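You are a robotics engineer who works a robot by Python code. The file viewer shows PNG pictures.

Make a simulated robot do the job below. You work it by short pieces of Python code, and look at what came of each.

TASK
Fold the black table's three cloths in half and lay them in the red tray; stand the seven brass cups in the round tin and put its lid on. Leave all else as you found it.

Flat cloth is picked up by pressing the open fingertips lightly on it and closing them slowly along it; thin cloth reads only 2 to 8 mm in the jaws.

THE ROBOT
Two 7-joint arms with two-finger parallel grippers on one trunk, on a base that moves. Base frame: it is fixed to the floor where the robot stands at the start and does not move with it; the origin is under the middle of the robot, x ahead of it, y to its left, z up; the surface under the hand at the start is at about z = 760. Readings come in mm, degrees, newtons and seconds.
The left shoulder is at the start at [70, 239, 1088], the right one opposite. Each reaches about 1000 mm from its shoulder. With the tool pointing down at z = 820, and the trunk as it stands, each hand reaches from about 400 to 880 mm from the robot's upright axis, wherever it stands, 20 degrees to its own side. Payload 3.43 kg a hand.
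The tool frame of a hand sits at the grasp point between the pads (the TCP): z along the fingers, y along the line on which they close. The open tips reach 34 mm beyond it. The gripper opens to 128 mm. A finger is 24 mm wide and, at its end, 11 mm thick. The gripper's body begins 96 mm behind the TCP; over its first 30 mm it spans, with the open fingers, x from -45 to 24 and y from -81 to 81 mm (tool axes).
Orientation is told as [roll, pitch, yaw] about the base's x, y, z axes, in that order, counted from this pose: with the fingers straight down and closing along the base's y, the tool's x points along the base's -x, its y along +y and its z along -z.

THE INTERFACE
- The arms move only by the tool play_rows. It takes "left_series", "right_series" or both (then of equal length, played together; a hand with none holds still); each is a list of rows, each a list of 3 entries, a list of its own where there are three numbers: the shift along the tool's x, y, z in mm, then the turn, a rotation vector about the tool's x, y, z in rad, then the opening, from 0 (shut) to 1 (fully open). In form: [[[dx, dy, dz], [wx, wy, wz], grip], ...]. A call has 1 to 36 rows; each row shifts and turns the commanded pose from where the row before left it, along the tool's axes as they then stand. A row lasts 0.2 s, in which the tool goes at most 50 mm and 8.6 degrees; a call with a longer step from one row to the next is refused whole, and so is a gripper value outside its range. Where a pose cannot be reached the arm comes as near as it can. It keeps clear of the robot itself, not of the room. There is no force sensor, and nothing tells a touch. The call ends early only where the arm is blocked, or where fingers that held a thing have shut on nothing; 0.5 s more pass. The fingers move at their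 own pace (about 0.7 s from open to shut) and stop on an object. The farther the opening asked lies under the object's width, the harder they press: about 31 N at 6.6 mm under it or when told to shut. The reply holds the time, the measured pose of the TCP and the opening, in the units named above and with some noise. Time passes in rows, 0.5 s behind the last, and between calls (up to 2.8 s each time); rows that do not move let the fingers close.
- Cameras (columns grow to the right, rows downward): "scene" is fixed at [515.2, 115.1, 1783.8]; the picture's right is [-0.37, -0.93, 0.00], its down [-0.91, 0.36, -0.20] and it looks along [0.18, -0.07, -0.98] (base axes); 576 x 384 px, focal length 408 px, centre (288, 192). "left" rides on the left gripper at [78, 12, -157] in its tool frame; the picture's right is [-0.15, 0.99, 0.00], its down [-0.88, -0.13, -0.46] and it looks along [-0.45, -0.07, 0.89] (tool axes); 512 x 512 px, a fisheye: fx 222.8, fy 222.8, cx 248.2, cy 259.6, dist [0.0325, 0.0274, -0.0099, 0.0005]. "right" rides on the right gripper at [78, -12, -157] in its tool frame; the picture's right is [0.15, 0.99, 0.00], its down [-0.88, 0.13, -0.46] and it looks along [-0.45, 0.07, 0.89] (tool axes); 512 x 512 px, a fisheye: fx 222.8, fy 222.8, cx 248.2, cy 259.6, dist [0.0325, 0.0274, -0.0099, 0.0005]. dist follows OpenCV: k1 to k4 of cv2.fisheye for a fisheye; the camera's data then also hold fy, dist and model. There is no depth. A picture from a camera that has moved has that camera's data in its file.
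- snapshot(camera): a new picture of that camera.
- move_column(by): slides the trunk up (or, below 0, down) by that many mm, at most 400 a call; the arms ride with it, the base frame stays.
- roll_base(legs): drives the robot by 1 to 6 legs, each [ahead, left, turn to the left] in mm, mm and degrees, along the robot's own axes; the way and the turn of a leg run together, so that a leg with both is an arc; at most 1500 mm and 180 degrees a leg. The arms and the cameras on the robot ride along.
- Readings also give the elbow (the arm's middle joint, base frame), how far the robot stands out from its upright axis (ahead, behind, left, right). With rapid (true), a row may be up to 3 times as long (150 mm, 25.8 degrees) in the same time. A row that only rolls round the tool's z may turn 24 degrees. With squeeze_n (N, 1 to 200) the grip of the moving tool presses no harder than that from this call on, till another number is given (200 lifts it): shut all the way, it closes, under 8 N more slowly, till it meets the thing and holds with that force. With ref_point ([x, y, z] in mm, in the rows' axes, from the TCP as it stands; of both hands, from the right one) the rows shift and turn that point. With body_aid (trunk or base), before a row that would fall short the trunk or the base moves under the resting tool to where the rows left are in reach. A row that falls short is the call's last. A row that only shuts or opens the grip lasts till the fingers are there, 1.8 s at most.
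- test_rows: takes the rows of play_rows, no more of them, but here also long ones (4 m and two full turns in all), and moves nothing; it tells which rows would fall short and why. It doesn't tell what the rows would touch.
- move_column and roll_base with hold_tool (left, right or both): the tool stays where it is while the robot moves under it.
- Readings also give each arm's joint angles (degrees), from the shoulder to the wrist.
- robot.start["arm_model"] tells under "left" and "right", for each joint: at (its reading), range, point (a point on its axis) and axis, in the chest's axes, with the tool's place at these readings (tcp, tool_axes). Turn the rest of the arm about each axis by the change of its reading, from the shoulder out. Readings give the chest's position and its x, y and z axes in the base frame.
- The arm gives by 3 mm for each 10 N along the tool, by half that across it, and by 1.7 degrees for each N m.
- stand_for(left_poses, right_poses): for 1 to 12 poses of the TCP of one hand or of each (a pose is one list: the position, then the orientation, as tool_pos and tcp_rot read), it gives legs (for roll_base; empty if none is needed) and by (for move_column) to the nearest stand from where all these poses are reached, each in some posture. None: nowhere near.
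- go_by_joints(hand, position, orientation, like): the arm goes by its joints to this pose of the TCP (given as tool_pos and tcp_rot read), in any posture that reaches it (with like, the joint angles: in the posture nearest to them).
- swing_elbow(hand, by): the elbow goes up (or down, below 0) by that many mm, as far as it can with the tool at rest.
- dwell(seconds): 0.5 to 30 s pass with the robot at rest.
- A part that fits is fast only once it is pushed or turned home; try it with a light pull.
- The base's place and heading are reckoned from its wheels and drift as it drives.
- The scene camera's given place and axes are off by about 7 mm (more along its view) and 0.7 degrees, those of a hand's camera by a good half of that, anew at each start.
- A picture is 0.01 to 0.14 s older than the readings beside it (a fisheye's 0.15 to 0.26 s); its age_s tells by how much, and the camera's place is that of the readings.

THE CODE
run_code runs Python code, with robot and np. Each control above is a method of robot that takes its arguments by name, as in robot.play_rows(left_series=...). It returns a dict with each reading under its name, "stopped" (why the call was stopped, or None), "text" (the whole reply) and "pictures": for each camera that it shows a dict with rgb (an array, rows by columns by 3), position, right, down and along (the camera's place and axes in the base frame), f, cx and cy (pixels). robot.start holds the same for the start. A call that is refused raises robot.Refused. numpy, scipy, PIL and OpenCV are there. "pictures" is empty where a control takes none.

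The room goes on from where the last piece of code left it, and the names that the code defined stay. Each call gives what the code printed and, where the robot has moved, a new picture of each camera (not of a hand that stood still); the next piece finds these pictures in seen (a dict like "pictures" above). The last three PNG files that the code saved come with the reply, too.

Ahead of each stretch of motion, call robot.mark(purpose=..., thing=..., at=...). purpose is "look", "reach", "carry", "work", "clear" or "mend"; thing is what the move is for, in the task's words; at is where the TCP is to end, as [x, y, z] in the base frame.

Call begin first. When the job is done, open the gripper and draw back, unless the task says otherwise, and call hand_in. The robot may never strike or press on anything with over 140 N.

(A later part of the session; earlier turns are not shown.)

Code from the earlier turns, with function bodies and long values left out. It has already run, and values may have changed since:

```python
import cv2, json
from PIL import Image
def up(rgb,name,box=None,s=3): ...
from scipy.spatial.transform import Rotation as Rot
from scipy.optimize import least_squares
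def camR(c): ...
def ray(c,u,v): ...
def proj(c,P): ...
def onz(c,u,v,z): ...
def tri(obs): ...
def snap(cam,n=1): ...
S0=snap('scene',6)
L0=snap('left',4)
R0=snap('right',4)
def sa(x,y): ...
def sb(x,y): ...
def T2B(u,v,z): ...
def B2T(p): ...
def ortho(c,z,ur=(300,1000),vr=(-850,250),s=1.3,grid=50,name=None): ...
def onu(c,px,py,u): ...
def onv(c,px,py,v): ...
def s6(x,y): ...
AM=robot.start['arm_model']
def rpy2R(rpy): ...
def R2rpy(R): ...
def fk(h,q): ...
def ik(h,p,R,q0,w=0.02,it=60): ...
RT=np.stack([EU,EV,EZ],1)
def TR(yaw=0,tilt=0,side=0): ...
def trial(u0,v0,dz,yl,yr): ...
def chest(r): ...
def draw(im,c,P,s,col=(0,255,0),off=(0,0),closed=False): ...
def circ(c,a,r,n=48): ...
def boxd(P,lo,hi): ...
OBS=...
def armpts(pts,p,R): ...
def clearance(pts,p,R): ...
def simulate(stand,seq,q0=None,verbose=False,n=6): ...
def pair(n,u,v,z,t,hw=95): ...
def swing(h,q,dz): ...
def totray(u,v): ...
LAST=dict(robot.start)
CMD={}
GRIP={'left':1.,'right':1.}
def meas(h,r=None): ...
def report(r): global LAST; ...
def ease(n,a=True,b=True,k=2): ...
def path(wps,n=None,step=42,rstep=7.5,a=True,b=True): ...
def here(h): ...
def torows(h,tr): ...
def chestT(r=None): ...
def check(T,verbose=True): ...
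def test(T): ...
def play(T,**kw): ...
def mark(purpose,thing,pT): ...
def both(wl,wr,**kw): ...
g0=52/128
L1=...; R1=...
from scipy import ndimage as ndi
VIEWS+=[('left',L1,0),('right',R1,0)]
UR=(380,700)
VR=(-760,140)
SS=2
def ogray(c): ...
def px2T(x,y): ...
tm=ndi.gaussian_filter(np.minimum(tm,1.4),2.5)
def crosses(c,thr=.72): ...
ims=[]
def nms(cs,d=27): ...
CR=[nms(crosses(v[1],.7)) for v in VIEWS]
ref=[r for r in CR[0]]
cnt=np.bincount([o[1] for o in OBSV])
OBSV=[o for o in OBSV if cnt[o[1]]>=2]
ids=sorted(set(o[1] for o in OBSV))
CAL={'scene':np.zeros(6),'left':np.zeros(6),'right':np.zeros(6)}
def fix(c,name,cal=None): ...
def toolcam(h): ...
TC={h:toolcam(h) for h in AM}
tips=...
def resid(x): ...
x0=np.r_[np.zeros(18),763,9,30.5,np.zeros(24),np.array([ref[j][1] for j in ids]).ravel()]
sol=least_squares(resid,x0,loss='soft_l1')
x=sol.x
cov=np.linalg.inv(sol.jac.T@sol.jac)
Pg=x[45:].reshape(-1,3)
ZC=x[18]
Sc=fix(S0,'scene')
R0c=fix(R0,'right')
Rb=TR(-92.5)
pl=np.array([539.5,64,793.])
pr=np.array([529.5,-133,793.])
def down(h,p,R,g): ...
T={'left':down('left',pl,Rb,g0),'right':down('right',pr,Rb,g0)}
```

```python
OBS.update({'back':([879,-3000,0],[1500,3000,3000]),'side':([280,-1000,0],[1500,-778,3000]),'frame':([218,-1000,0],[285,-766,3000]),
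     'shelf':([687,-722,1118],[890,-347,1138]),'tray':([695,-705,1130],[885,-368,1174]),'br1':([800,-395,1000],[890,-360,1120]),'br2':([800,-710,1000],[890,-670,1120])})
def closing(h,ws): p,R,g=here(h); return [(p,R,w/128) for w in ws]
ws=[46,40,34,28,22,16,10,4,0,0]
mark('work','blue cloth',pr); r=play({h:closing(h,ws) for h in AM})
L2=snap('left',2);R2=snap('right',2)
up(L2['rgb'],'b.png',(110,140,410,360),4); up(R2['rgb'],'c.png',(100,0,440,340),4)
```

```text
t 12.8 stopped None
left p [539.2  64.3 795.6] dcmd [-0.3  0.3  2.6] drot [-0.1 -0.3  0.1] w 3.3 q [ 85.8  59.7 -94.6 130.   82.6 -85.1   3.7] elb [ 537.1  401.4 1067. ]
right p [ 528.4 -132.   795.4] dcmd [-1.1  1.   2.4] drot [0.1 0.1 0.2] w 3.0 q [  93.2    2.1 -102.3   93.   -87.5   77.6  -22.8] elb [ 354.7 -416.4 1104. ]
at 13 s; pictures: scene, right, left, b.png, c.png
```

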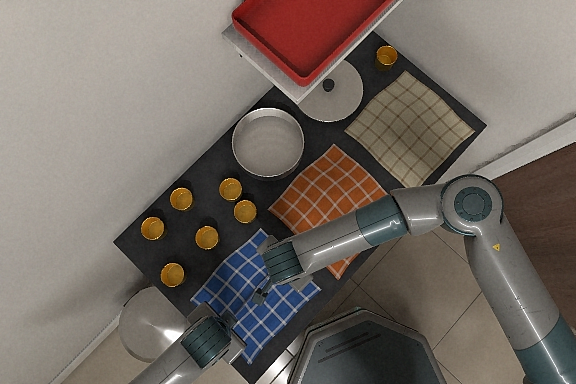

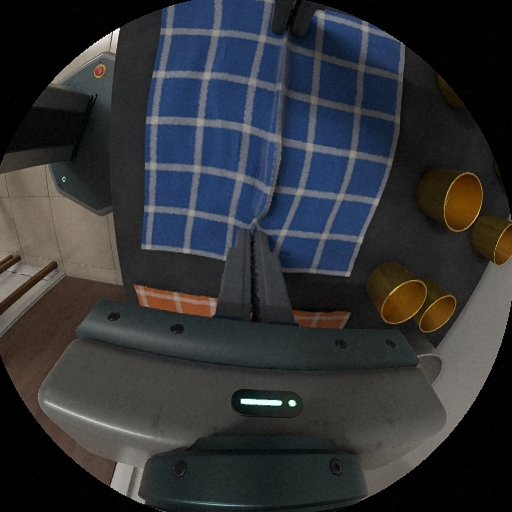

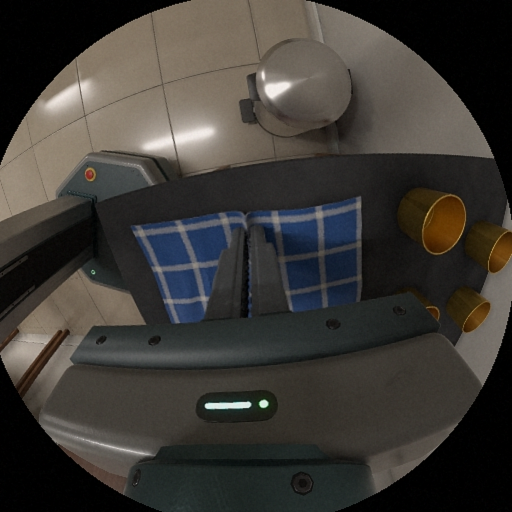

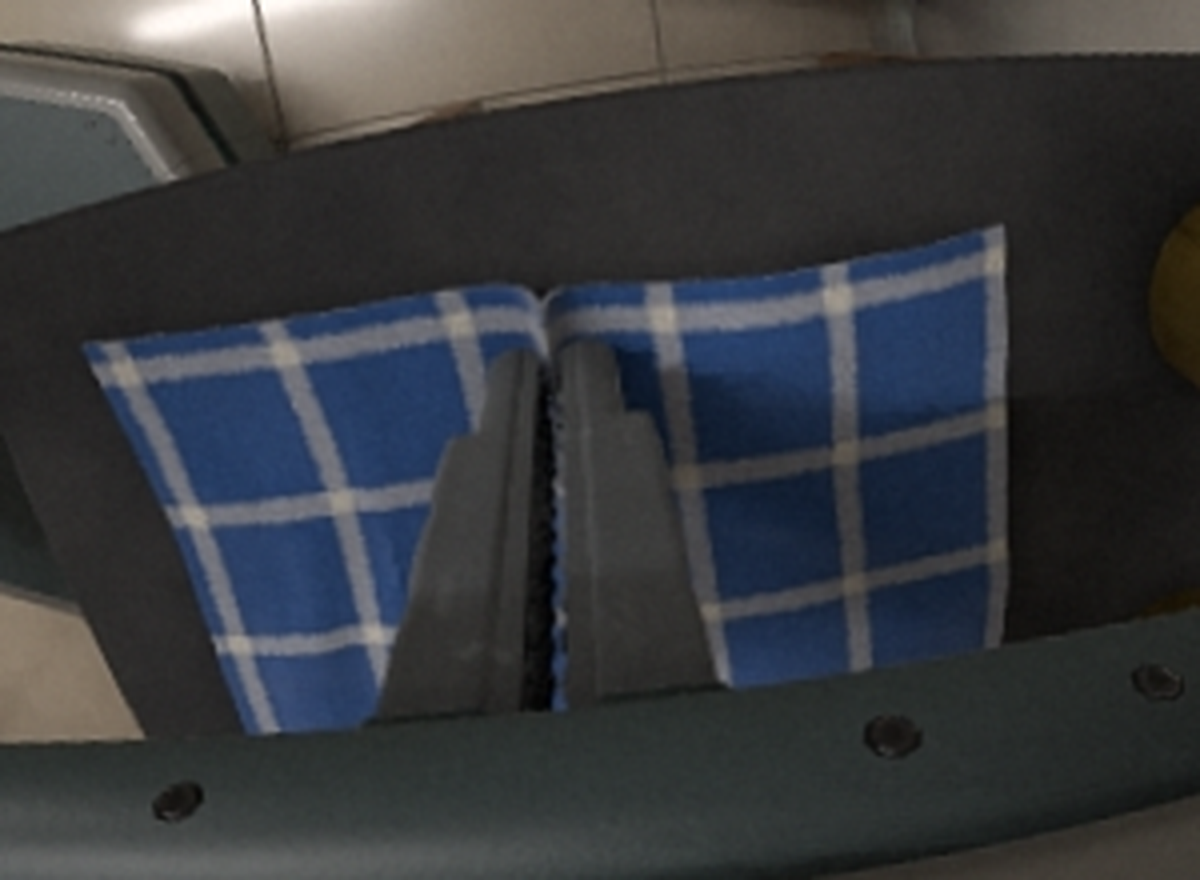

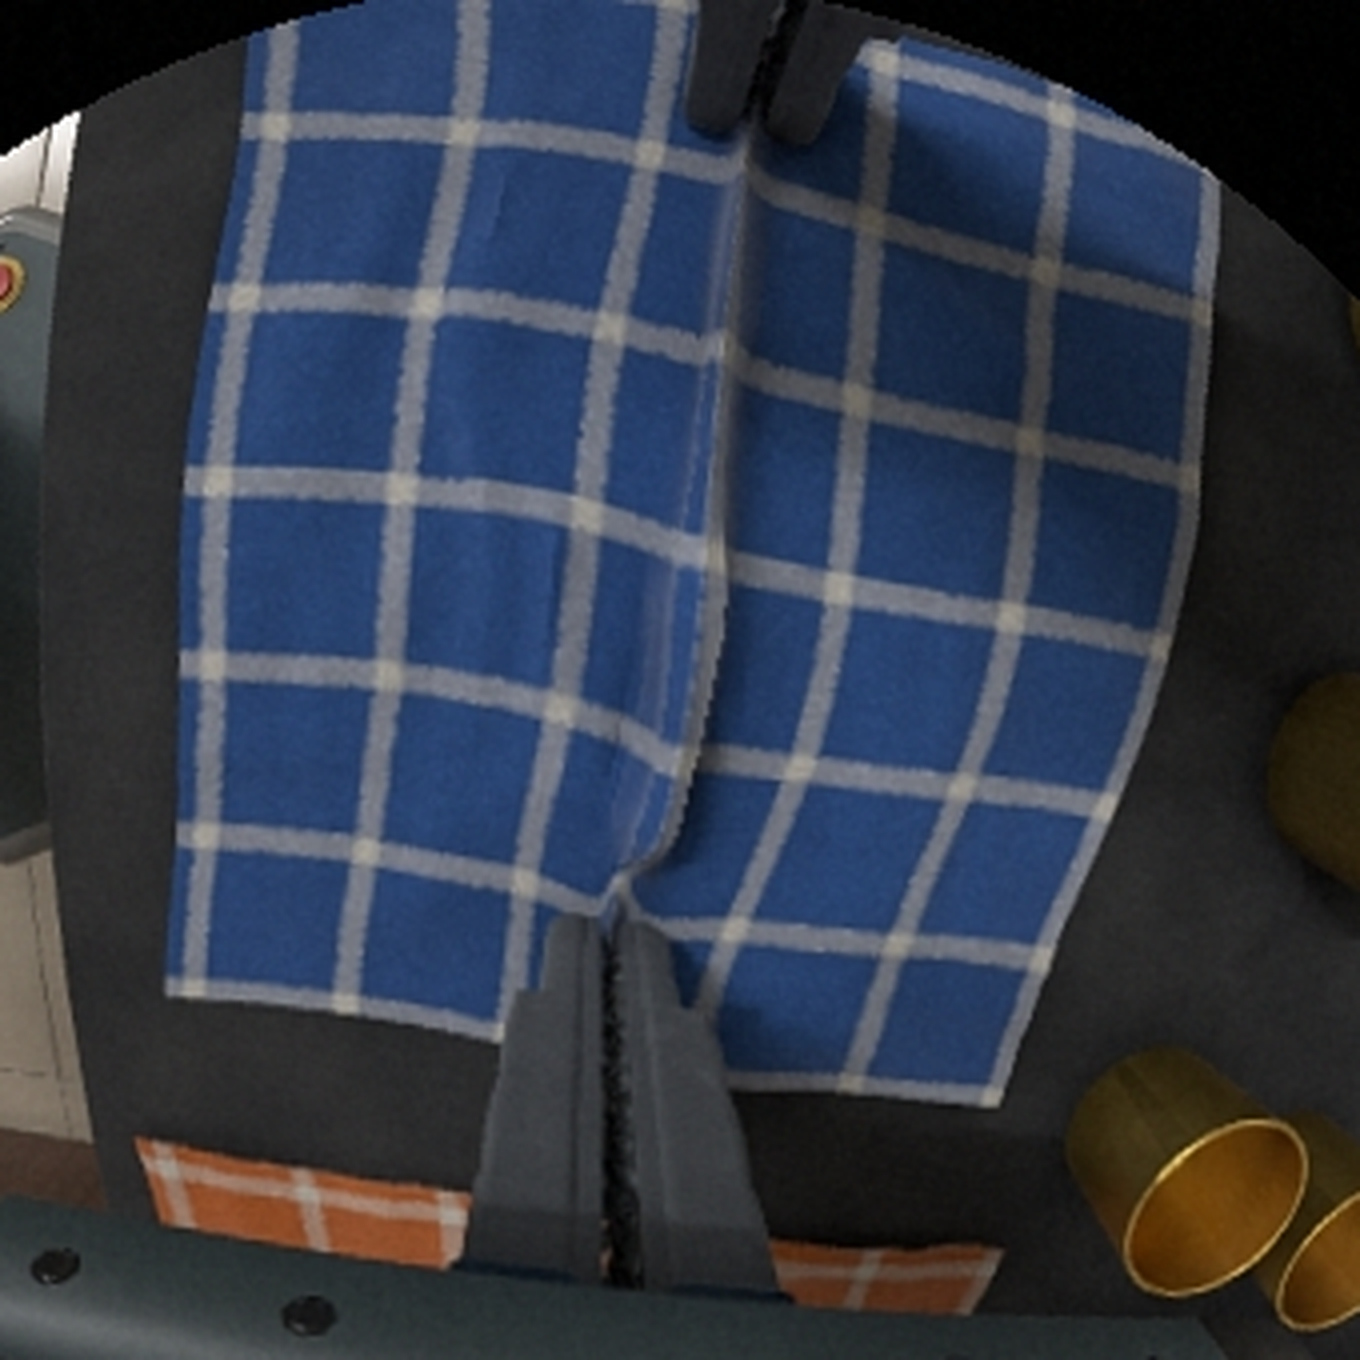

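```python
ortho(fix(R2,'right'),ZC,ur=(400,680),vr=(-200,120),s=3,grid=20,name='a.png')
def sync(r):
    global LAST
    LAST=r
    for h in AM: CMD[h]=meas(h)
    report(r); print(r['robot x, y, heading'],r['chest position'],r['trunk travel left (down, up)'])
mark('work','blue cloth',pr+[0,0,280]); r=robot.move_column(by=280); sync(r)
L3=snap('left',2);R3=snap('right',2)
up(L3['rgb'],'b.png',(110,140,410,360),4); up(R3['rgb'],'c.png',(100,0,440,340),4)
```

```text
t 16.9 stopped None
left p [ 538.8   65.1 1072.6] dcmd [0. 0. 0.] drot [0. 0. 0.] w 2.4 q [ 85.8  59.8 -95.  130.3  82.5 -84.7   3.8] elb [ 536.6  402.8 1346. ]
right p [ 529.5 -132.1 1073.2] dcmd [0. 0. 0.] drot [0. 0. 0.] w 3.0 q [  93.4    2.1 -102.7   93.1  -87.4   77.1  -22.7] elb [ 354.7 -416.4 1385. ]
[3.5, -1.3, 0.1] [5.6, 2.5, 1366.1] [-848.0, 92.0]
at 17 s; pictures: scene, right, left, a.png, b.png, c.png
```

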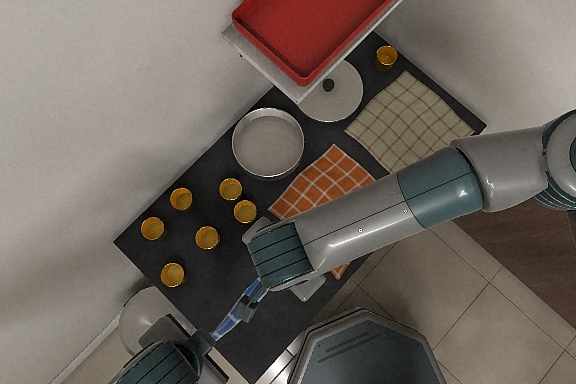

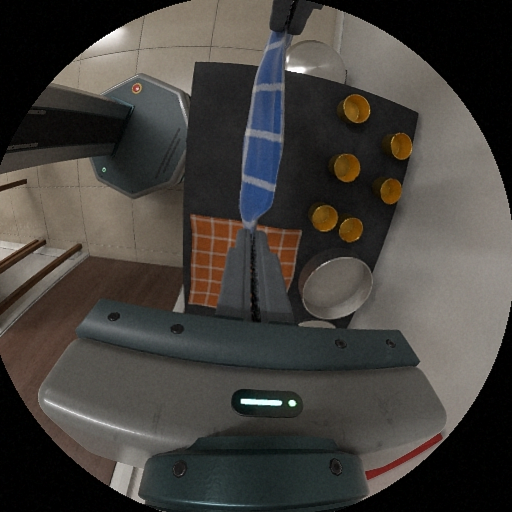

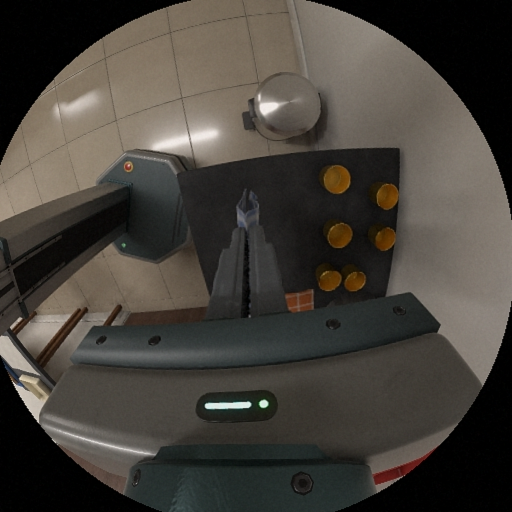

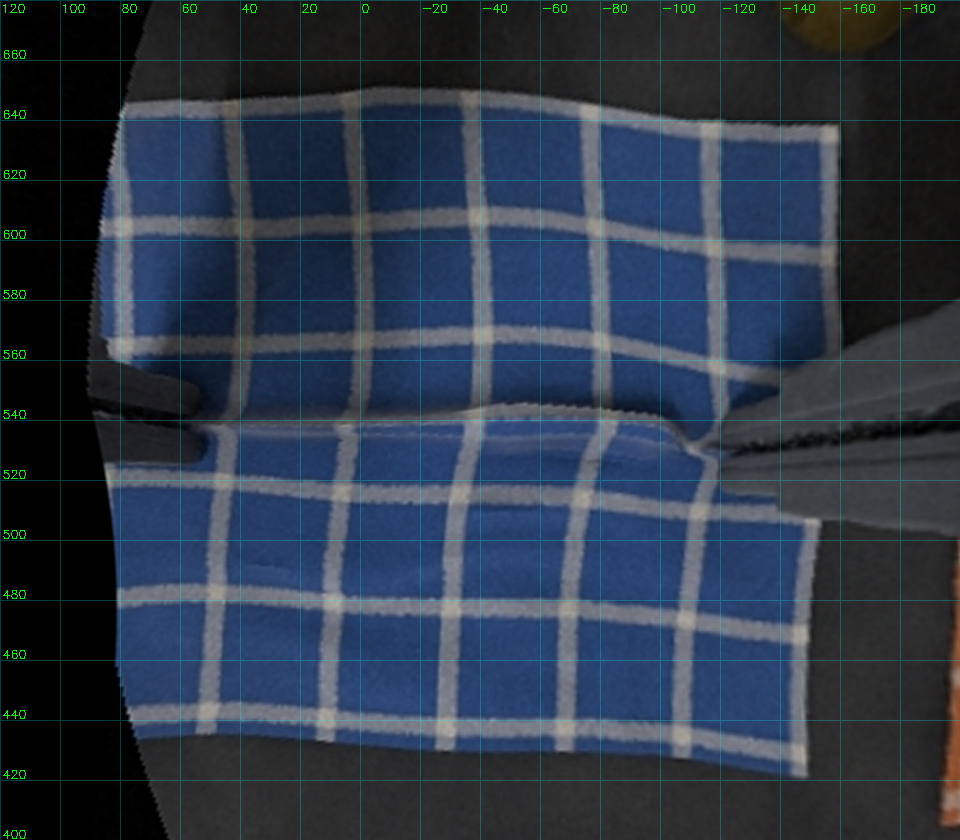

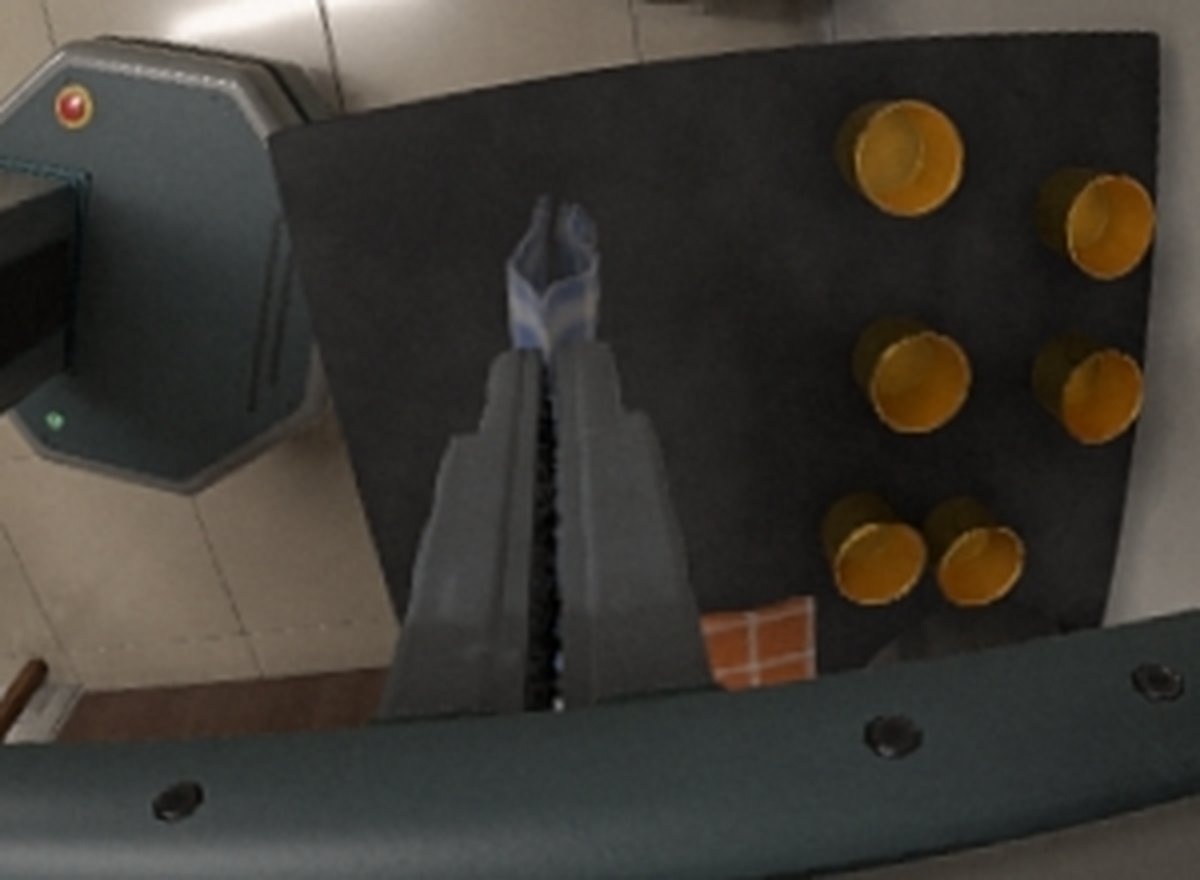

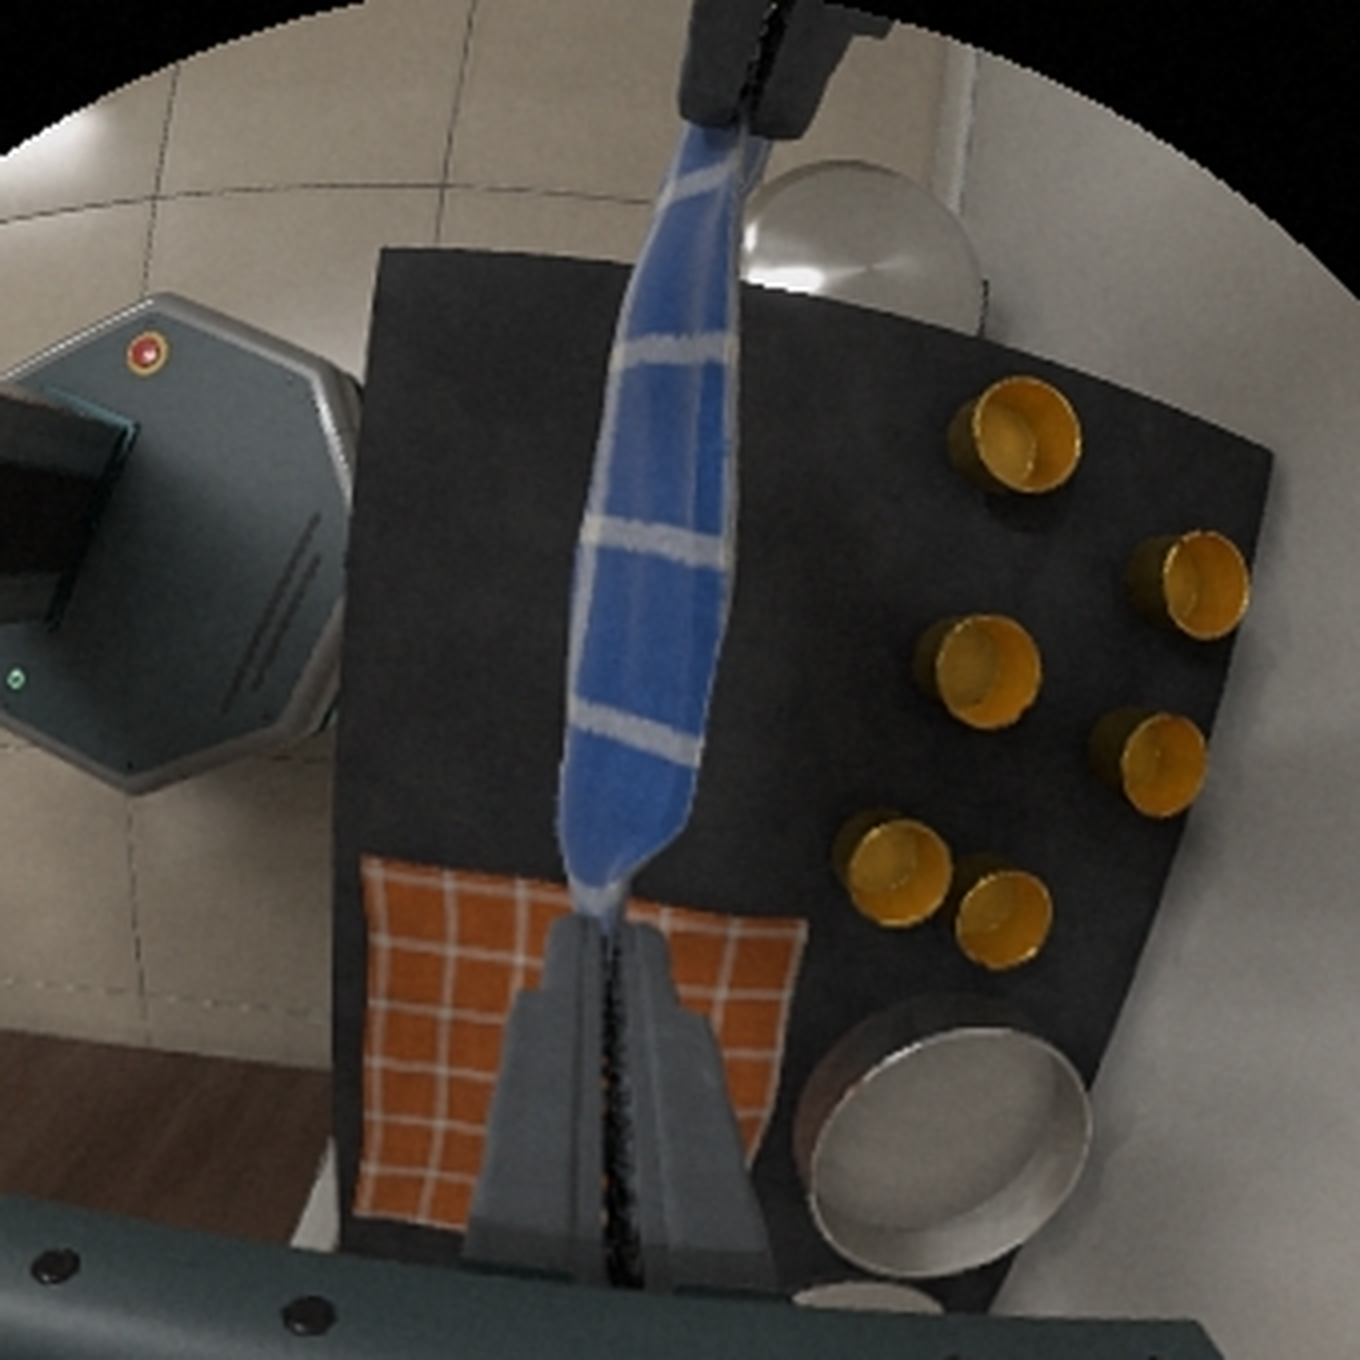

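```python
qnow={h:LAST[h+'_joint angles'] for h in AM}
def totray(u,v,hw=98): return pair('up',u+10,v+20,930,0,hw)+pair('up1',600,(v-460)/2,1150,14,hw)+pair('up2',680,-500,1320,28,hw)+pair('tray',825,-515,1285,33,hw)+pair('tray2',730,-515,1190,25,hw)+pair('off',700,-500,1250,22,hw)+pair('back',590,-450,1220,10,hw)
SEQ=totray(600,-180)[2:]+pair('or',528,-328,794,0,98)+totray(528,-328)+pair('be0',540,-580,950,0,90)+pair('be',522,-615,794,0,90)+totray(522,-615,90)
rows=[]
for hd in (-30,-33,-36,-39,-42):
  for u0 in (80,100,120,140):
    for v0 in (-40,-60,-80,-100):
      if np.hypot(440-u0,81-v0)<340: continue
      res=simulate((u0,v0,hd,278),SEQ,qnow,n=3)
      w=min(res,key=lambda r:r[3])
      ec=lambda r:min(boxd(r[6],*OBS['frame']),boxd(r[6],*OBS['side']))-55
      el=min((r for r in res if r[1]=='right'),key=ec)
      err=max(r[2] for r in res)
      if err<2: rows.append((round(min(w[3]*4,ec(el))),(u0,v0,hd,278),'jm',round(w[3]),w[0],w[1],w[4],'elbow',el[0],el[6],round(ec(el)),min(r[5] for r in res)))
for r in sorted(rows,key=lambda r:-r[0])[:14]: print(*r)
```

```text
35 (120, -60, -39, 278) jm 9 tray right 4 elbow up1 [ 208.4 -672.1 1402.4] 39 (3.0, 'conn/side')
30 (120, -60, -36, 278) jm 10 up2 left 6 elbow up1 [ 210.1 -681.6 1406.1] 30 (3.0, 'conn/side')
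23 (120, -40, -36, 278) jm 6 be left 2 elbow up1 [ 207.4 -663.  1404.2] 49 (3.0, 'conn/side')
21 (100, -60, -33, 278) jm 5 be left 2 elbow up1 [ 210.2 -682.2 1405.9] 29 (3.0, 'conn/side')
21 (120, -60, -33, 278) jm 6 be left 2 elbow up1 [ 211.9 -690.1 1409.4] 21 (3.0, 'conn/side')
21 (120, -80, -39, 278) jm 8 up2 left 6 elbow up1 [ 211.5 -690.4 1404.4] 21 (3.0, 'conn/side')
20 (80, -80, -33, 278) jm 6 tray right 4 elbow up1 [ 211.6 -691.3 1403.8] 20 (3.0, 'conn/side')
20 (100, -80, -36, 278) jm 10 up2 left 6 elbow up1 [ 211.6 -691.2 1404.1] 20 (3.0, 'conn/side')
18 (140, -80, -42, 278) jm 5 up1 left 4 elbow up1 [ 211.2 -688.9 1404.6] 22 (3.0, 'conn/side')
13 (140, -80, -39, 278) jm 7 up1 left 4 elbow up1 [ 213.5 -698.5 1408.2] 13 (3.0, 'conn/side')
13 (120, -80, -42, 278) jm 3 tray right 4 elbow up1 [ 209.4 -680.2 1400.3] 31 (3.0, 'conn/side')
13 (120, -100, -42, 278) jm 4 up1 left 4 elbow up1 [ 212.9 -698.1 1402.4] 13 (3.0, 'conn/side')
12 (100, -100, -39, 278) jm 7 tray right 4 elbow up1 [ 213.1 -699.  1402.1] 12 (3.0, 'conn/side')
11 (80, -80, -30, 278) jm 5 be left 2 elbow up1 [ 213.8 -700.2 1407.4] 11 (3.0, 'conn/side')
at 17 s; pictures: none, as the robot has not moved
```

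```python
mark('carry','blue cloth',[606,-302,1073]); r=robot.roll_base(legs=[[130,13,-12.7]]); sync(r); print(r['text'])
L4=snap('left',3);R4=snap('right',3);S4=snap('scene',3)
print(chestT()[0])
ortho(fix(R4,'right'),ZC,ur=(380,920),vr=(-800,160),s=1.6,name='a.png')
ortho(fix(L4,'left'),ZC,ur=(380,920),vr=(-800,160),s=1.6,name='b.png')
ortho(fix(R3,'right'),ZC,ur=(380,920),vr=(-800,160),s=1.6,name='c.png')
```

```text
t 19.1 stopped None
left p [ 653.6 -112.2 1073.3] dcmd [0. 0. 0.] drot [0. 0. 0.] w 2.4 q [ 86.   59.7 -94.9 130.2  82.7 -84.9   3.9] elb [ 725.6  217.8 1346. ]
right p [ 600.2 -301.9 1072.9] dcmd [0. 0. 0.] drot [0. 0. 0.] w 3.0 q [  93.4    2.2 -102.7   93.1  -87.4   77.2  -22.7] elb [ 366.1 -539.2 1385.1]
[125.5, -0.2, -12.7] [132.6, -0.2, 1366.0] [-847.0, 93.0]
clock: 19.1
left_tool_pos: [638.5, 179.0, 1073.3]
left_tcp_rot: [0.0, 0.0, -79.8]
left_grip_width: 2.4
left_joint angles: [86.0, 59.7, -94.9, 130.2, 82.7, -84.9, 3.9]
left_elbow: [562.0, 508.0, 1346.0]
right_tool_pos: [671.7, -15.3, 1072.9]
right_tcp_rot: [-0.1, 0.1, -79.8]
right_grip_width: 3.0
right_joint angles: [93.4, 2.2, -102.7, 93.1, -87.4, 77.2, -22.7]
right_elbow: [562.0, -330.0, 1385.1]
trunk travel left (down, up): [-847.0, 93.0]
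robot x, y, heading: [125.5, -0.2, -12.7]
stands out: [610.0, 300.0, 670.0, 300.0]
chest position: [132.6, -0.2, 1366.0]
chest axes: [[0.975, -0.2223, -0.0055], [0.2223, 0.975, -0.0015], [0.0057, 0.0003, 1.0]]
[ 119.7  -57.1 1366. ]
at 21 s; pictures: scene, right, left, a.png, b.png, c.png
```

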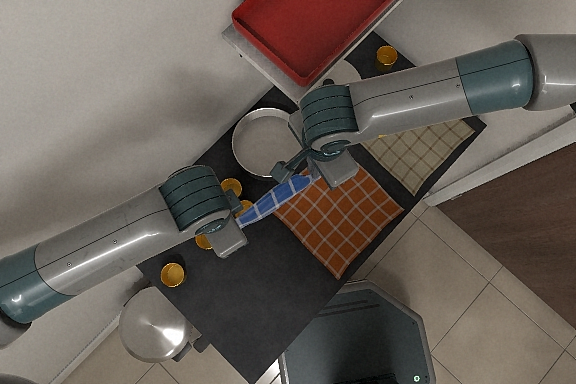

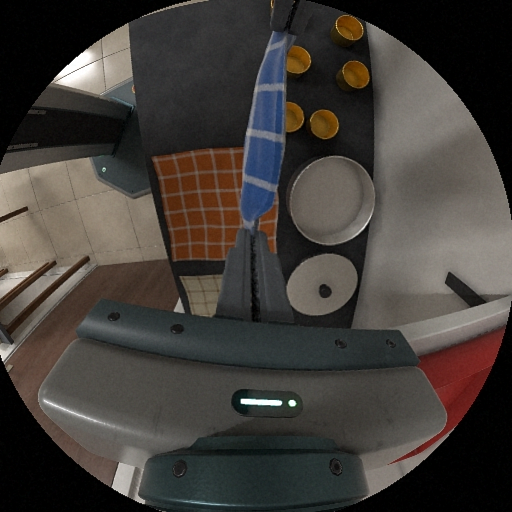

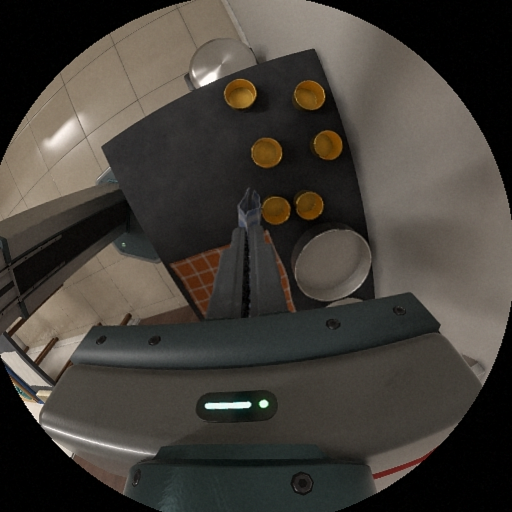

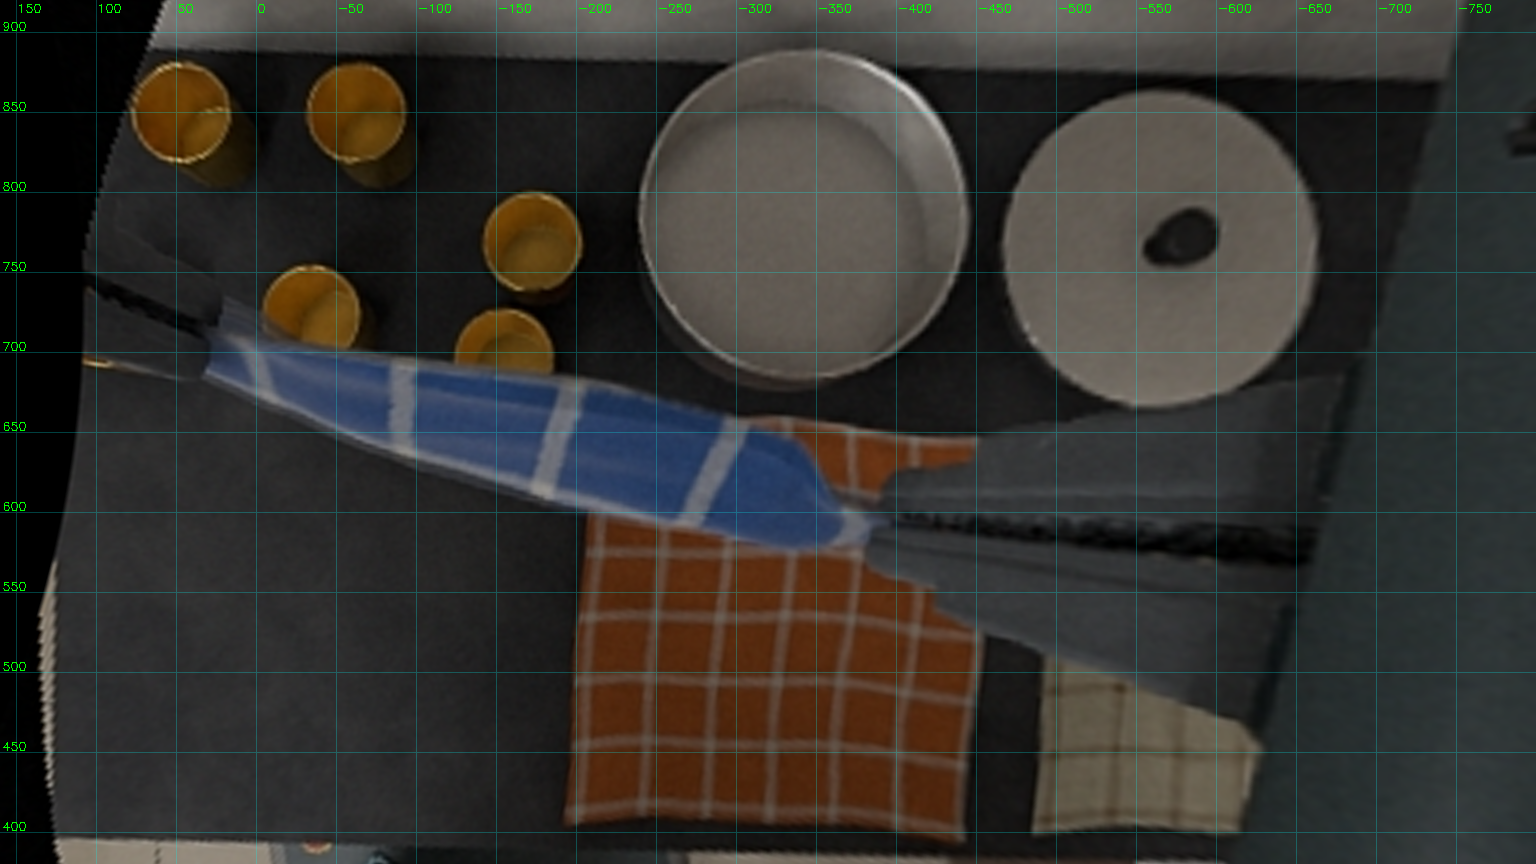

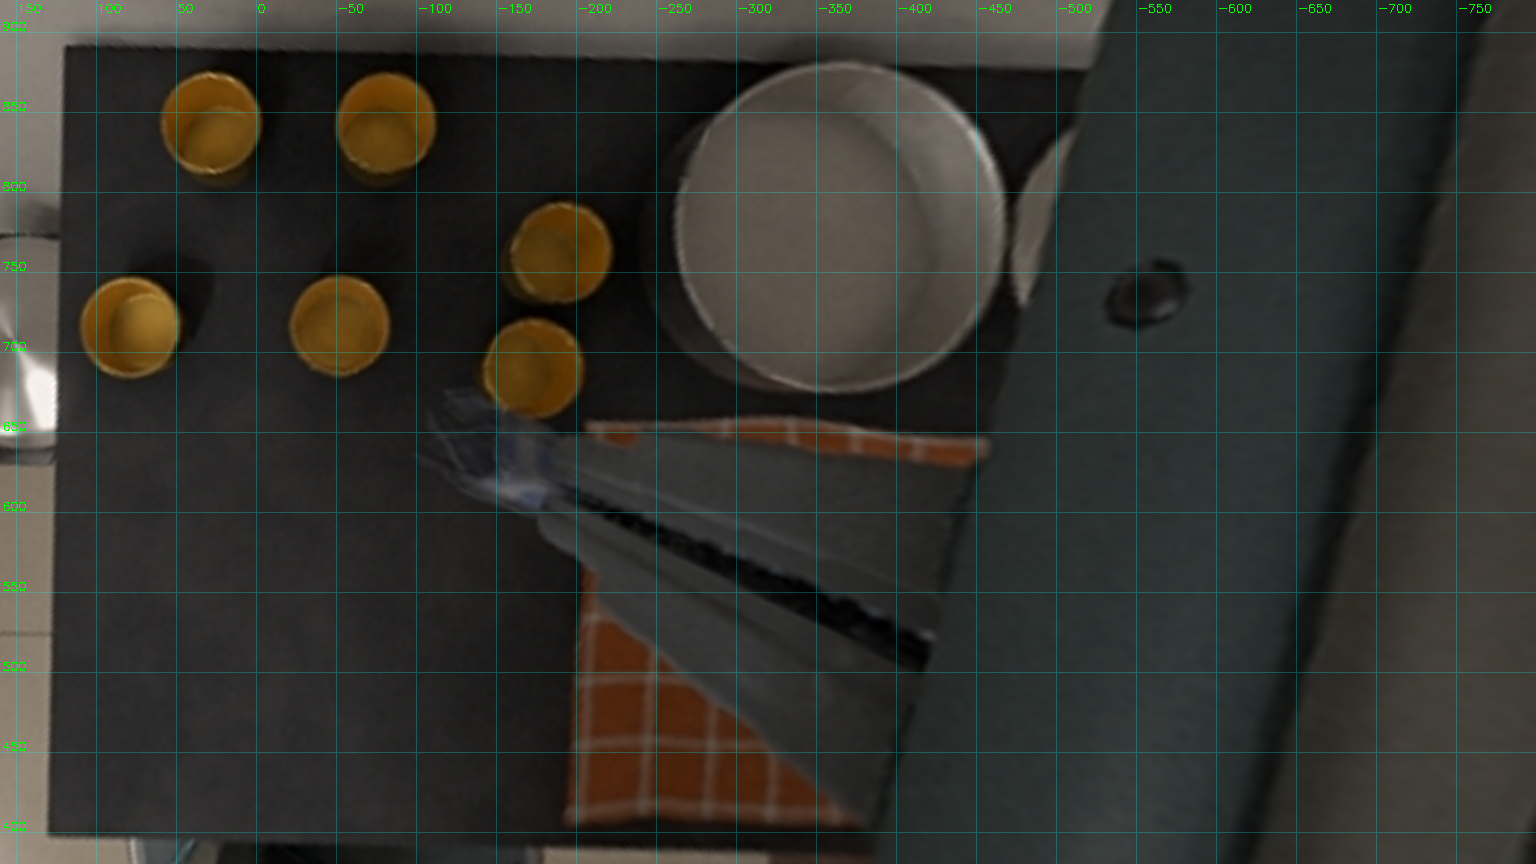

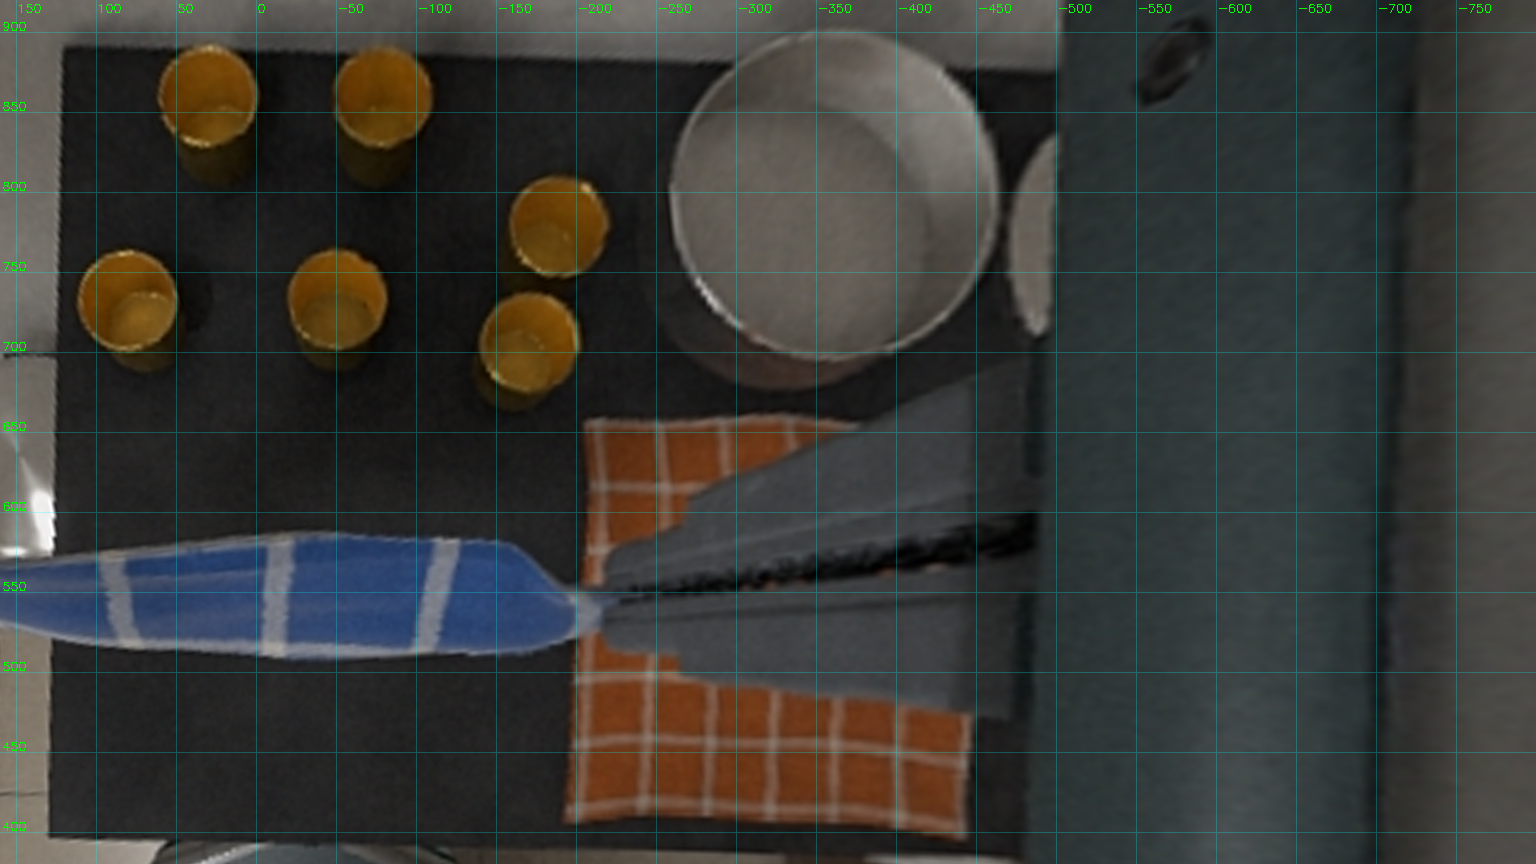

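```python
R4c=fix(R4,'right'); L4c=fix(L4,'left'); R3c=fix(R3,'right')
def drawT(im,c,PT,s,col,off=(0,0),n=20):
    PT=np.array(PT,float); Q=np.concatenate([np.linspace(PT[i],PT[i+1],n) for i in range(len(PT)-1)])
    draw(im,c,Q@RT.T,s,col,off)
def crop(c,box,s,gain=1.):
    im=cv2.resize(np.ascontiguousarray(c['rgb'][box[1]:box[3],box[0]:box[2]]),None,fx=s,fy=s,interpolation=cv2.INTER_CUBIC)
    return np.clip(im*gain,0,255).astype(np.uint8)
RW=Rot.from_euler('z',-1.33,degrees=True).as_matrix()
def W2T(a,b,z): return RW@np.array([a,b,0.])+[884,-352,z]   # wall frame: origin at shelf's back left corner
def rect(a0,a1,b0,b1,z): return [W2T(a0,b0,z),W2T(a1,b0,z),W2T(a1,b1,z),W2T(a0,b1,z),W2T(a0,b0,z)]
ims=[]
for c,box,s,nm in ((R4c,(352,250,512,490),5,'a.png'),(Sc,(210,0,410,110),7,'b.png'),(R3c,(352,400,472,500),7,'c.png')):
    im=crop(c,box,s,1.3)
    drawT(im,c,rect(0,-188,0,-360,1138),s,(0,255,0),box[:2]); drawT(im,c,rect(0,-188,0,-360,1121),s,(0,255,255),box[:2])
    drawT(im,c,rect(-7,-181,-21,-339,1174),s,(255,255,0),box[:2]); drawT(im,c,rect(-7,-181,-21,-339,1138),s,(255,0,255),box[:2])
    Image.fromarray(im).save(nm)
```

```text
at 21 s; pictures: a.png, b.png, c.png
```

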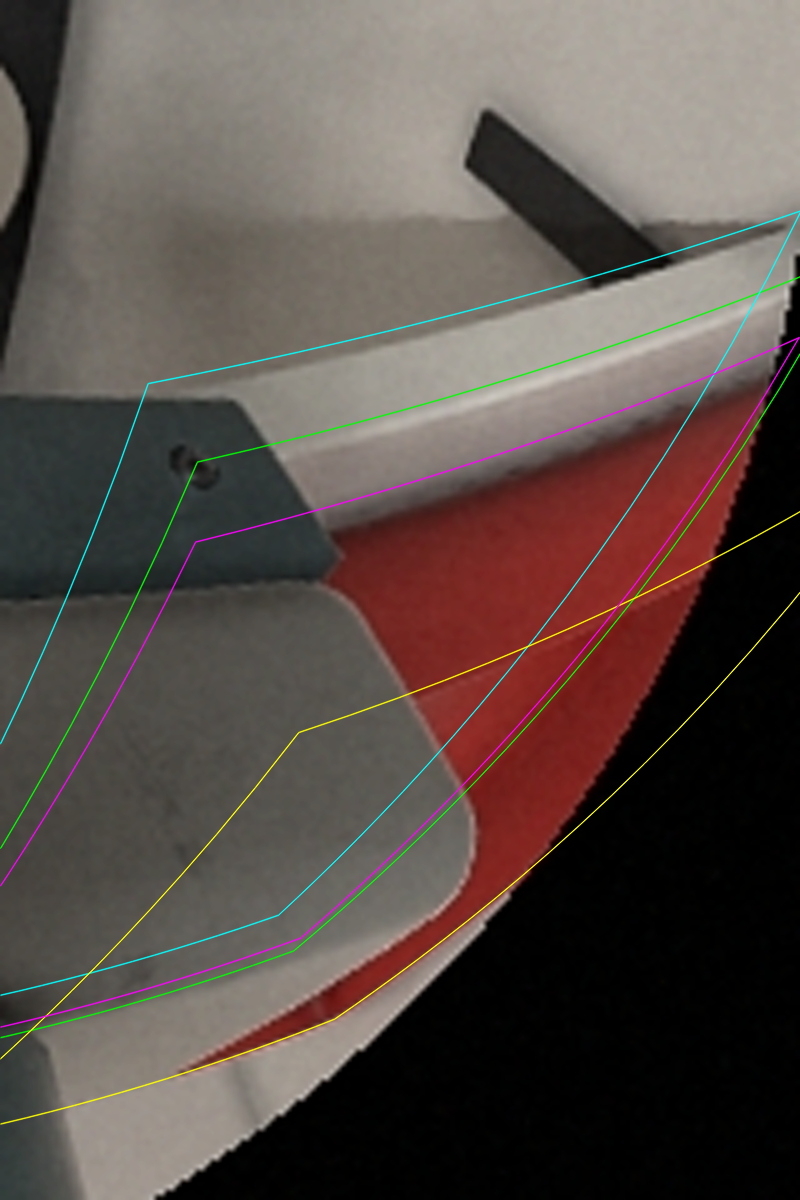

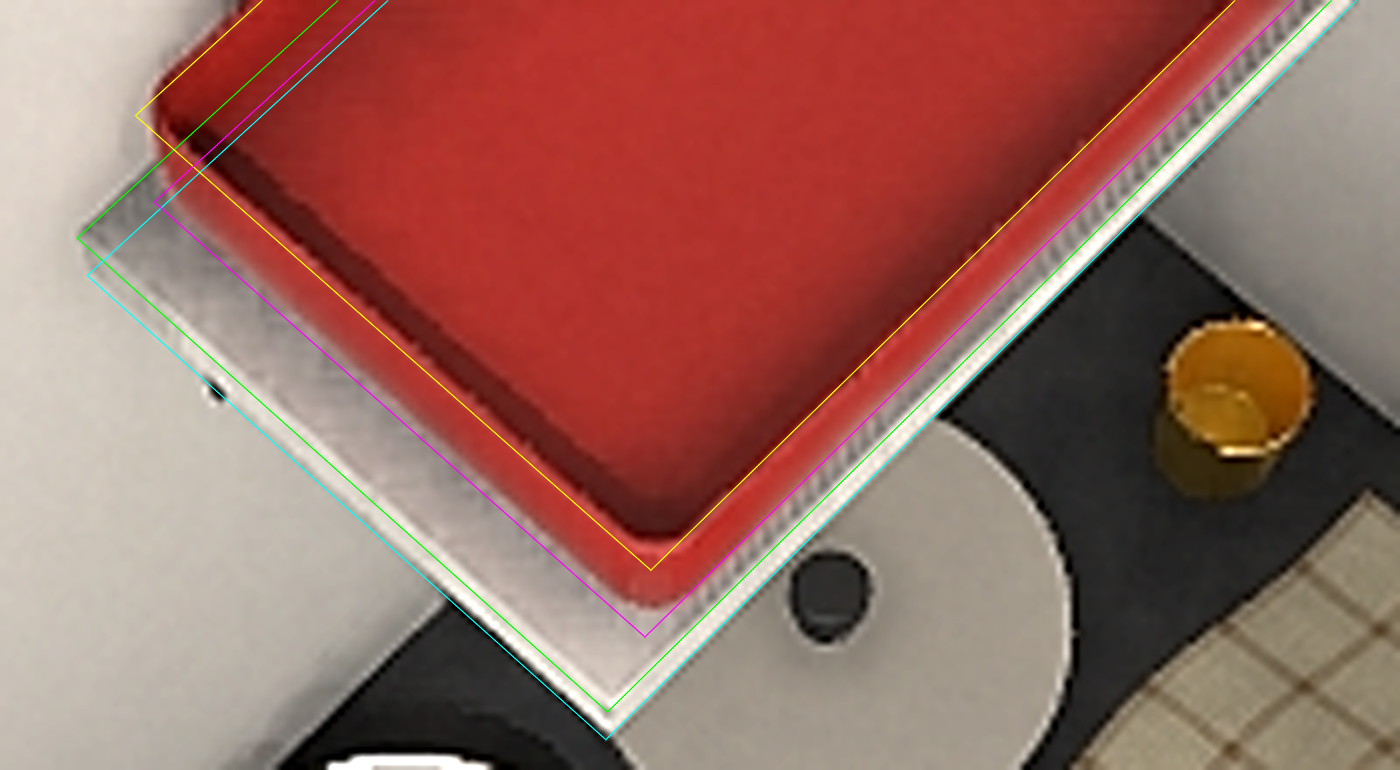

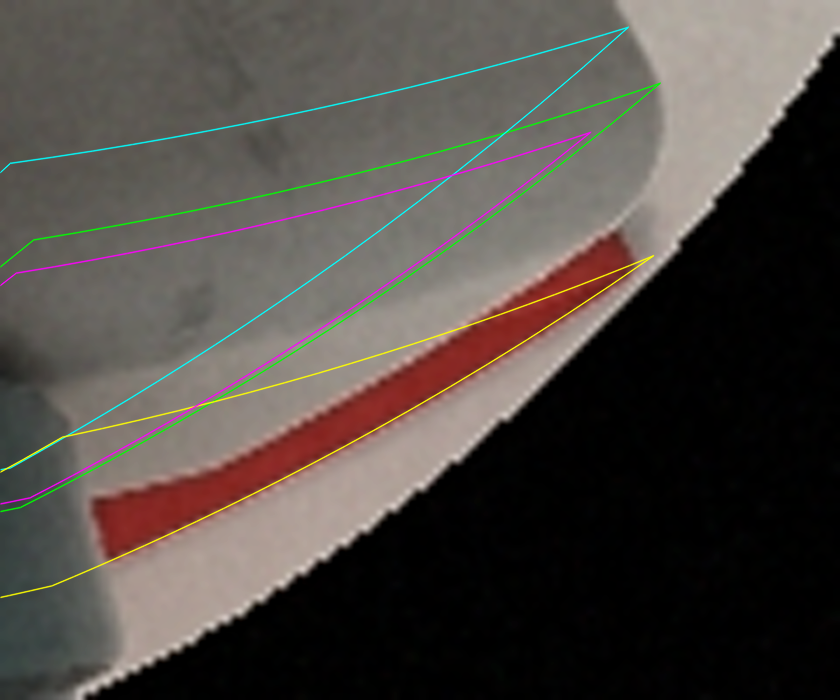

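```python
print('corner',B2T(onu(R4c,352+250/5-.5,250+1100/5-.5,874)))
OBS.update({'shelf':([687,-712,1121],[890,-348,1141]),'tray':([695,-692,1130],[885,-369,1177])})
YW=-1.33
def pairtraj(wps,sep,grip=0.,**kw):
    """wps: (tip centre, yaw, tilt[,grip]); start is the present command"""
    pl,Rl=CMD['left']; pr,Rr=CMD['right']
    Rm=Rl@Rot.from_rotvec(.5*Rot.from_matrix(Rl.T@Rr).as_rotvec()).as_matrix()
    c0=(pl+pr)/2+Rm[:,2]*34
    rel={h:(Rm.T@(CMD[h][0]-c0),Rm.T@CMD[h][1]) for h in AM}
    W=[(c0,Rm,GRIP['left'])]+[(np.array(w[0],float),Rot.from_euler('z',w[1],degrees=True).as_matrix()@TR(-90,w[2]),w[3] if len(w)>3 else grip) for w in wps]
    tr=path(W,**kw)
    return {h:[(c+R@rel[h][0],R@rel[h][1],g) for c,R,g in tr] for h in AM}
BC=-170
def carry_end(dz=0): return [(W2T(-185,BC+15,1300+dz*.3),YW,33),(W2T(-75,BC,1296+dz*.3),YW,39),(W2T(-50,BC,1265+dz),YW,39)]
T=pairtraj([([625,-300,1170],-10,10),([640,-420,1275],-4,22)]+carry_end(),197,step=36,rstep=6)
check(T); test(T)
def elbows(T,h='right'):
    cp,cR=chestT(); q=np.array(LAST[h+'_joint angles'])
    for p,R,g in T[h]:
        q,e=ik(h,cR.T@(p-cp),cR.T@R,q); pts=fk(h,q)[2]@cR.T+cp; print(p,pts[3],q,clearance(pts,p,R))
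elbows(T)
```

```text
corner [ 874.  -796.8 1183.1]
 check left 19 rows; clear (64.0, 'body/back', 18) jm (10, 6, 10) err 0.0 q [106.4  17.6 -99.5  82.   67.5 -94.4   8.8] elb [ 696.6  -81.6 1478.5]
 check right 19 rows; clear (29.0, 'body/tray', 0) jm (26, 2, 0) err 0.0 q [ 97.5  10.9 -86.6  49.4 -88.9  59.4 -87.8] elb [ 324.3 -586.5 1423.9]
 test: every row is in reach
[ 600.  -307.6 1082.8] [ 365.9 -543.5 1388.8] [  94.     2.9 -102.3   93.1  -87.1   77.4  -23.9] (29.0, 'body/tray')
[ 599.9 -319.3 1102.4] [ 357.7 -552.7 1402. ] [  95.7    4.6 -101.4   94.5  -86.9   77.8  -24.9] (39.0, 'body/tray')
[ 599.9 -338.1 1131. ] [ 343.8 -566.3 1420.3] [  98.     7.1 -100.1   96.2  -86.5   78.3  -26.7] (64.0, 'body/tray')
[ 600.2 -358.2 1158.6] [ 328.4 -579.6 1436.7] [100.2   9.8 -98.8  97.5 -86.3  78.7 -29.2] (90.0, 'body/tray')
[ 600.8 -379.8 1185. ] [ 311.7 -592.6 1450.9] [102.1  12.6 -97.6  98.3 -86.1  78.9 -32. ] (117.0, 'body/tray')
[ 601.5 -402.5 1210.4] [ 293.9 -605.1 1462.7] [103.7  15.4 -96.4  98.7 -86.   79.  -35.4] (106.0, 'upper/frame')
[ 603.5 -426.  1235.2] [ 276.8 -615.9 1472.4] [105.2  18.1 -95.3  98.3 -85.8  79.1 -39.4] (95.0, 'upper/frame')
[ 606.8 -450.3 1259. ] [ 260.7 -625.3 1479.8] [106.3  20.5 -94.1  97.2 -85.5  79.  -43.9] (86.0, 'upper/frame')
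[ 611.3 -476.1 1281. ] [ 245.5 -633.9 1484.7] [107.1  22.7 -92.9  95.6 -85.4  78.6 -48.8] (77.0, 'upper/frame')
[ 616.8 -504.1 1299.7] [ 230.7 -642.5 1486. ] [107.5  25.  -91.9  93.6 -85.8  77.7 -53.8] (69.0, 'upper/frame')
[ 625.  -534.6 1312.4] [ 217.4 -651.2 1482.1] [107.1  27.1 -90.9  91.4 -86.7  75.7 -59.1] (60.0, 'upper/frame')
[ 639.5 -564.1 1321.1] [ 211.3 -656.4 1475.4] [106.1  28.3 -90.   87.8 -87.6  73.1 -64.5] (55.0, 'upper/frame')
[ 659.6 -590.6 1327. ] [ 212.8 -657.9 1467.4] [104.8  28.3 -89.   83.1 -88.3  70.1 -69.8] (53.0, 'upper/frame')
[ 688.5 -605.4 1327.4] [ 227.  -652.5 1458.9] [103.3  26.4 -88.2  77.8 -89.2  66.8 -73.4] (58.0, 'upper/frame')
[ 720.9 -612.  1325.9] [ 249.4 -640.8 1452.1] [102.   23.1 -87.7  71.5 -89.7  64.2 -76.5] (70.0, 'upper/frame')
[ 754.  -616.3 1324. ] [ 275.6 -624.1 1446.1] [100.9  19.1 -87.1  63.9 -89.6  62.3 -80.2] (87.0, 'upper/frame')
[ 787.  -618.4 1319. ] [ 306.6 -600.  1440.3] [ 99.8  13.9 -86.4  54.4 -88.7  61.4 -85.2] (89.0, 'body/back')
[ 800.4 -618.8 1300.8] [ 319.2 -590.4 1429.6] [ 98.3  11.8 -86.5  50.8 -88.8  60.1 -87.1] (75.0, 'body/back')
[ 805.8 -618.8 1290.8] [ 324.3 -586.5 1423.9] [ 97.5  10.9 -86.6  49.4 -88.9  59.4 -87.8] (70.0, 'body/back')
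at 22 s; pictures: scene
```

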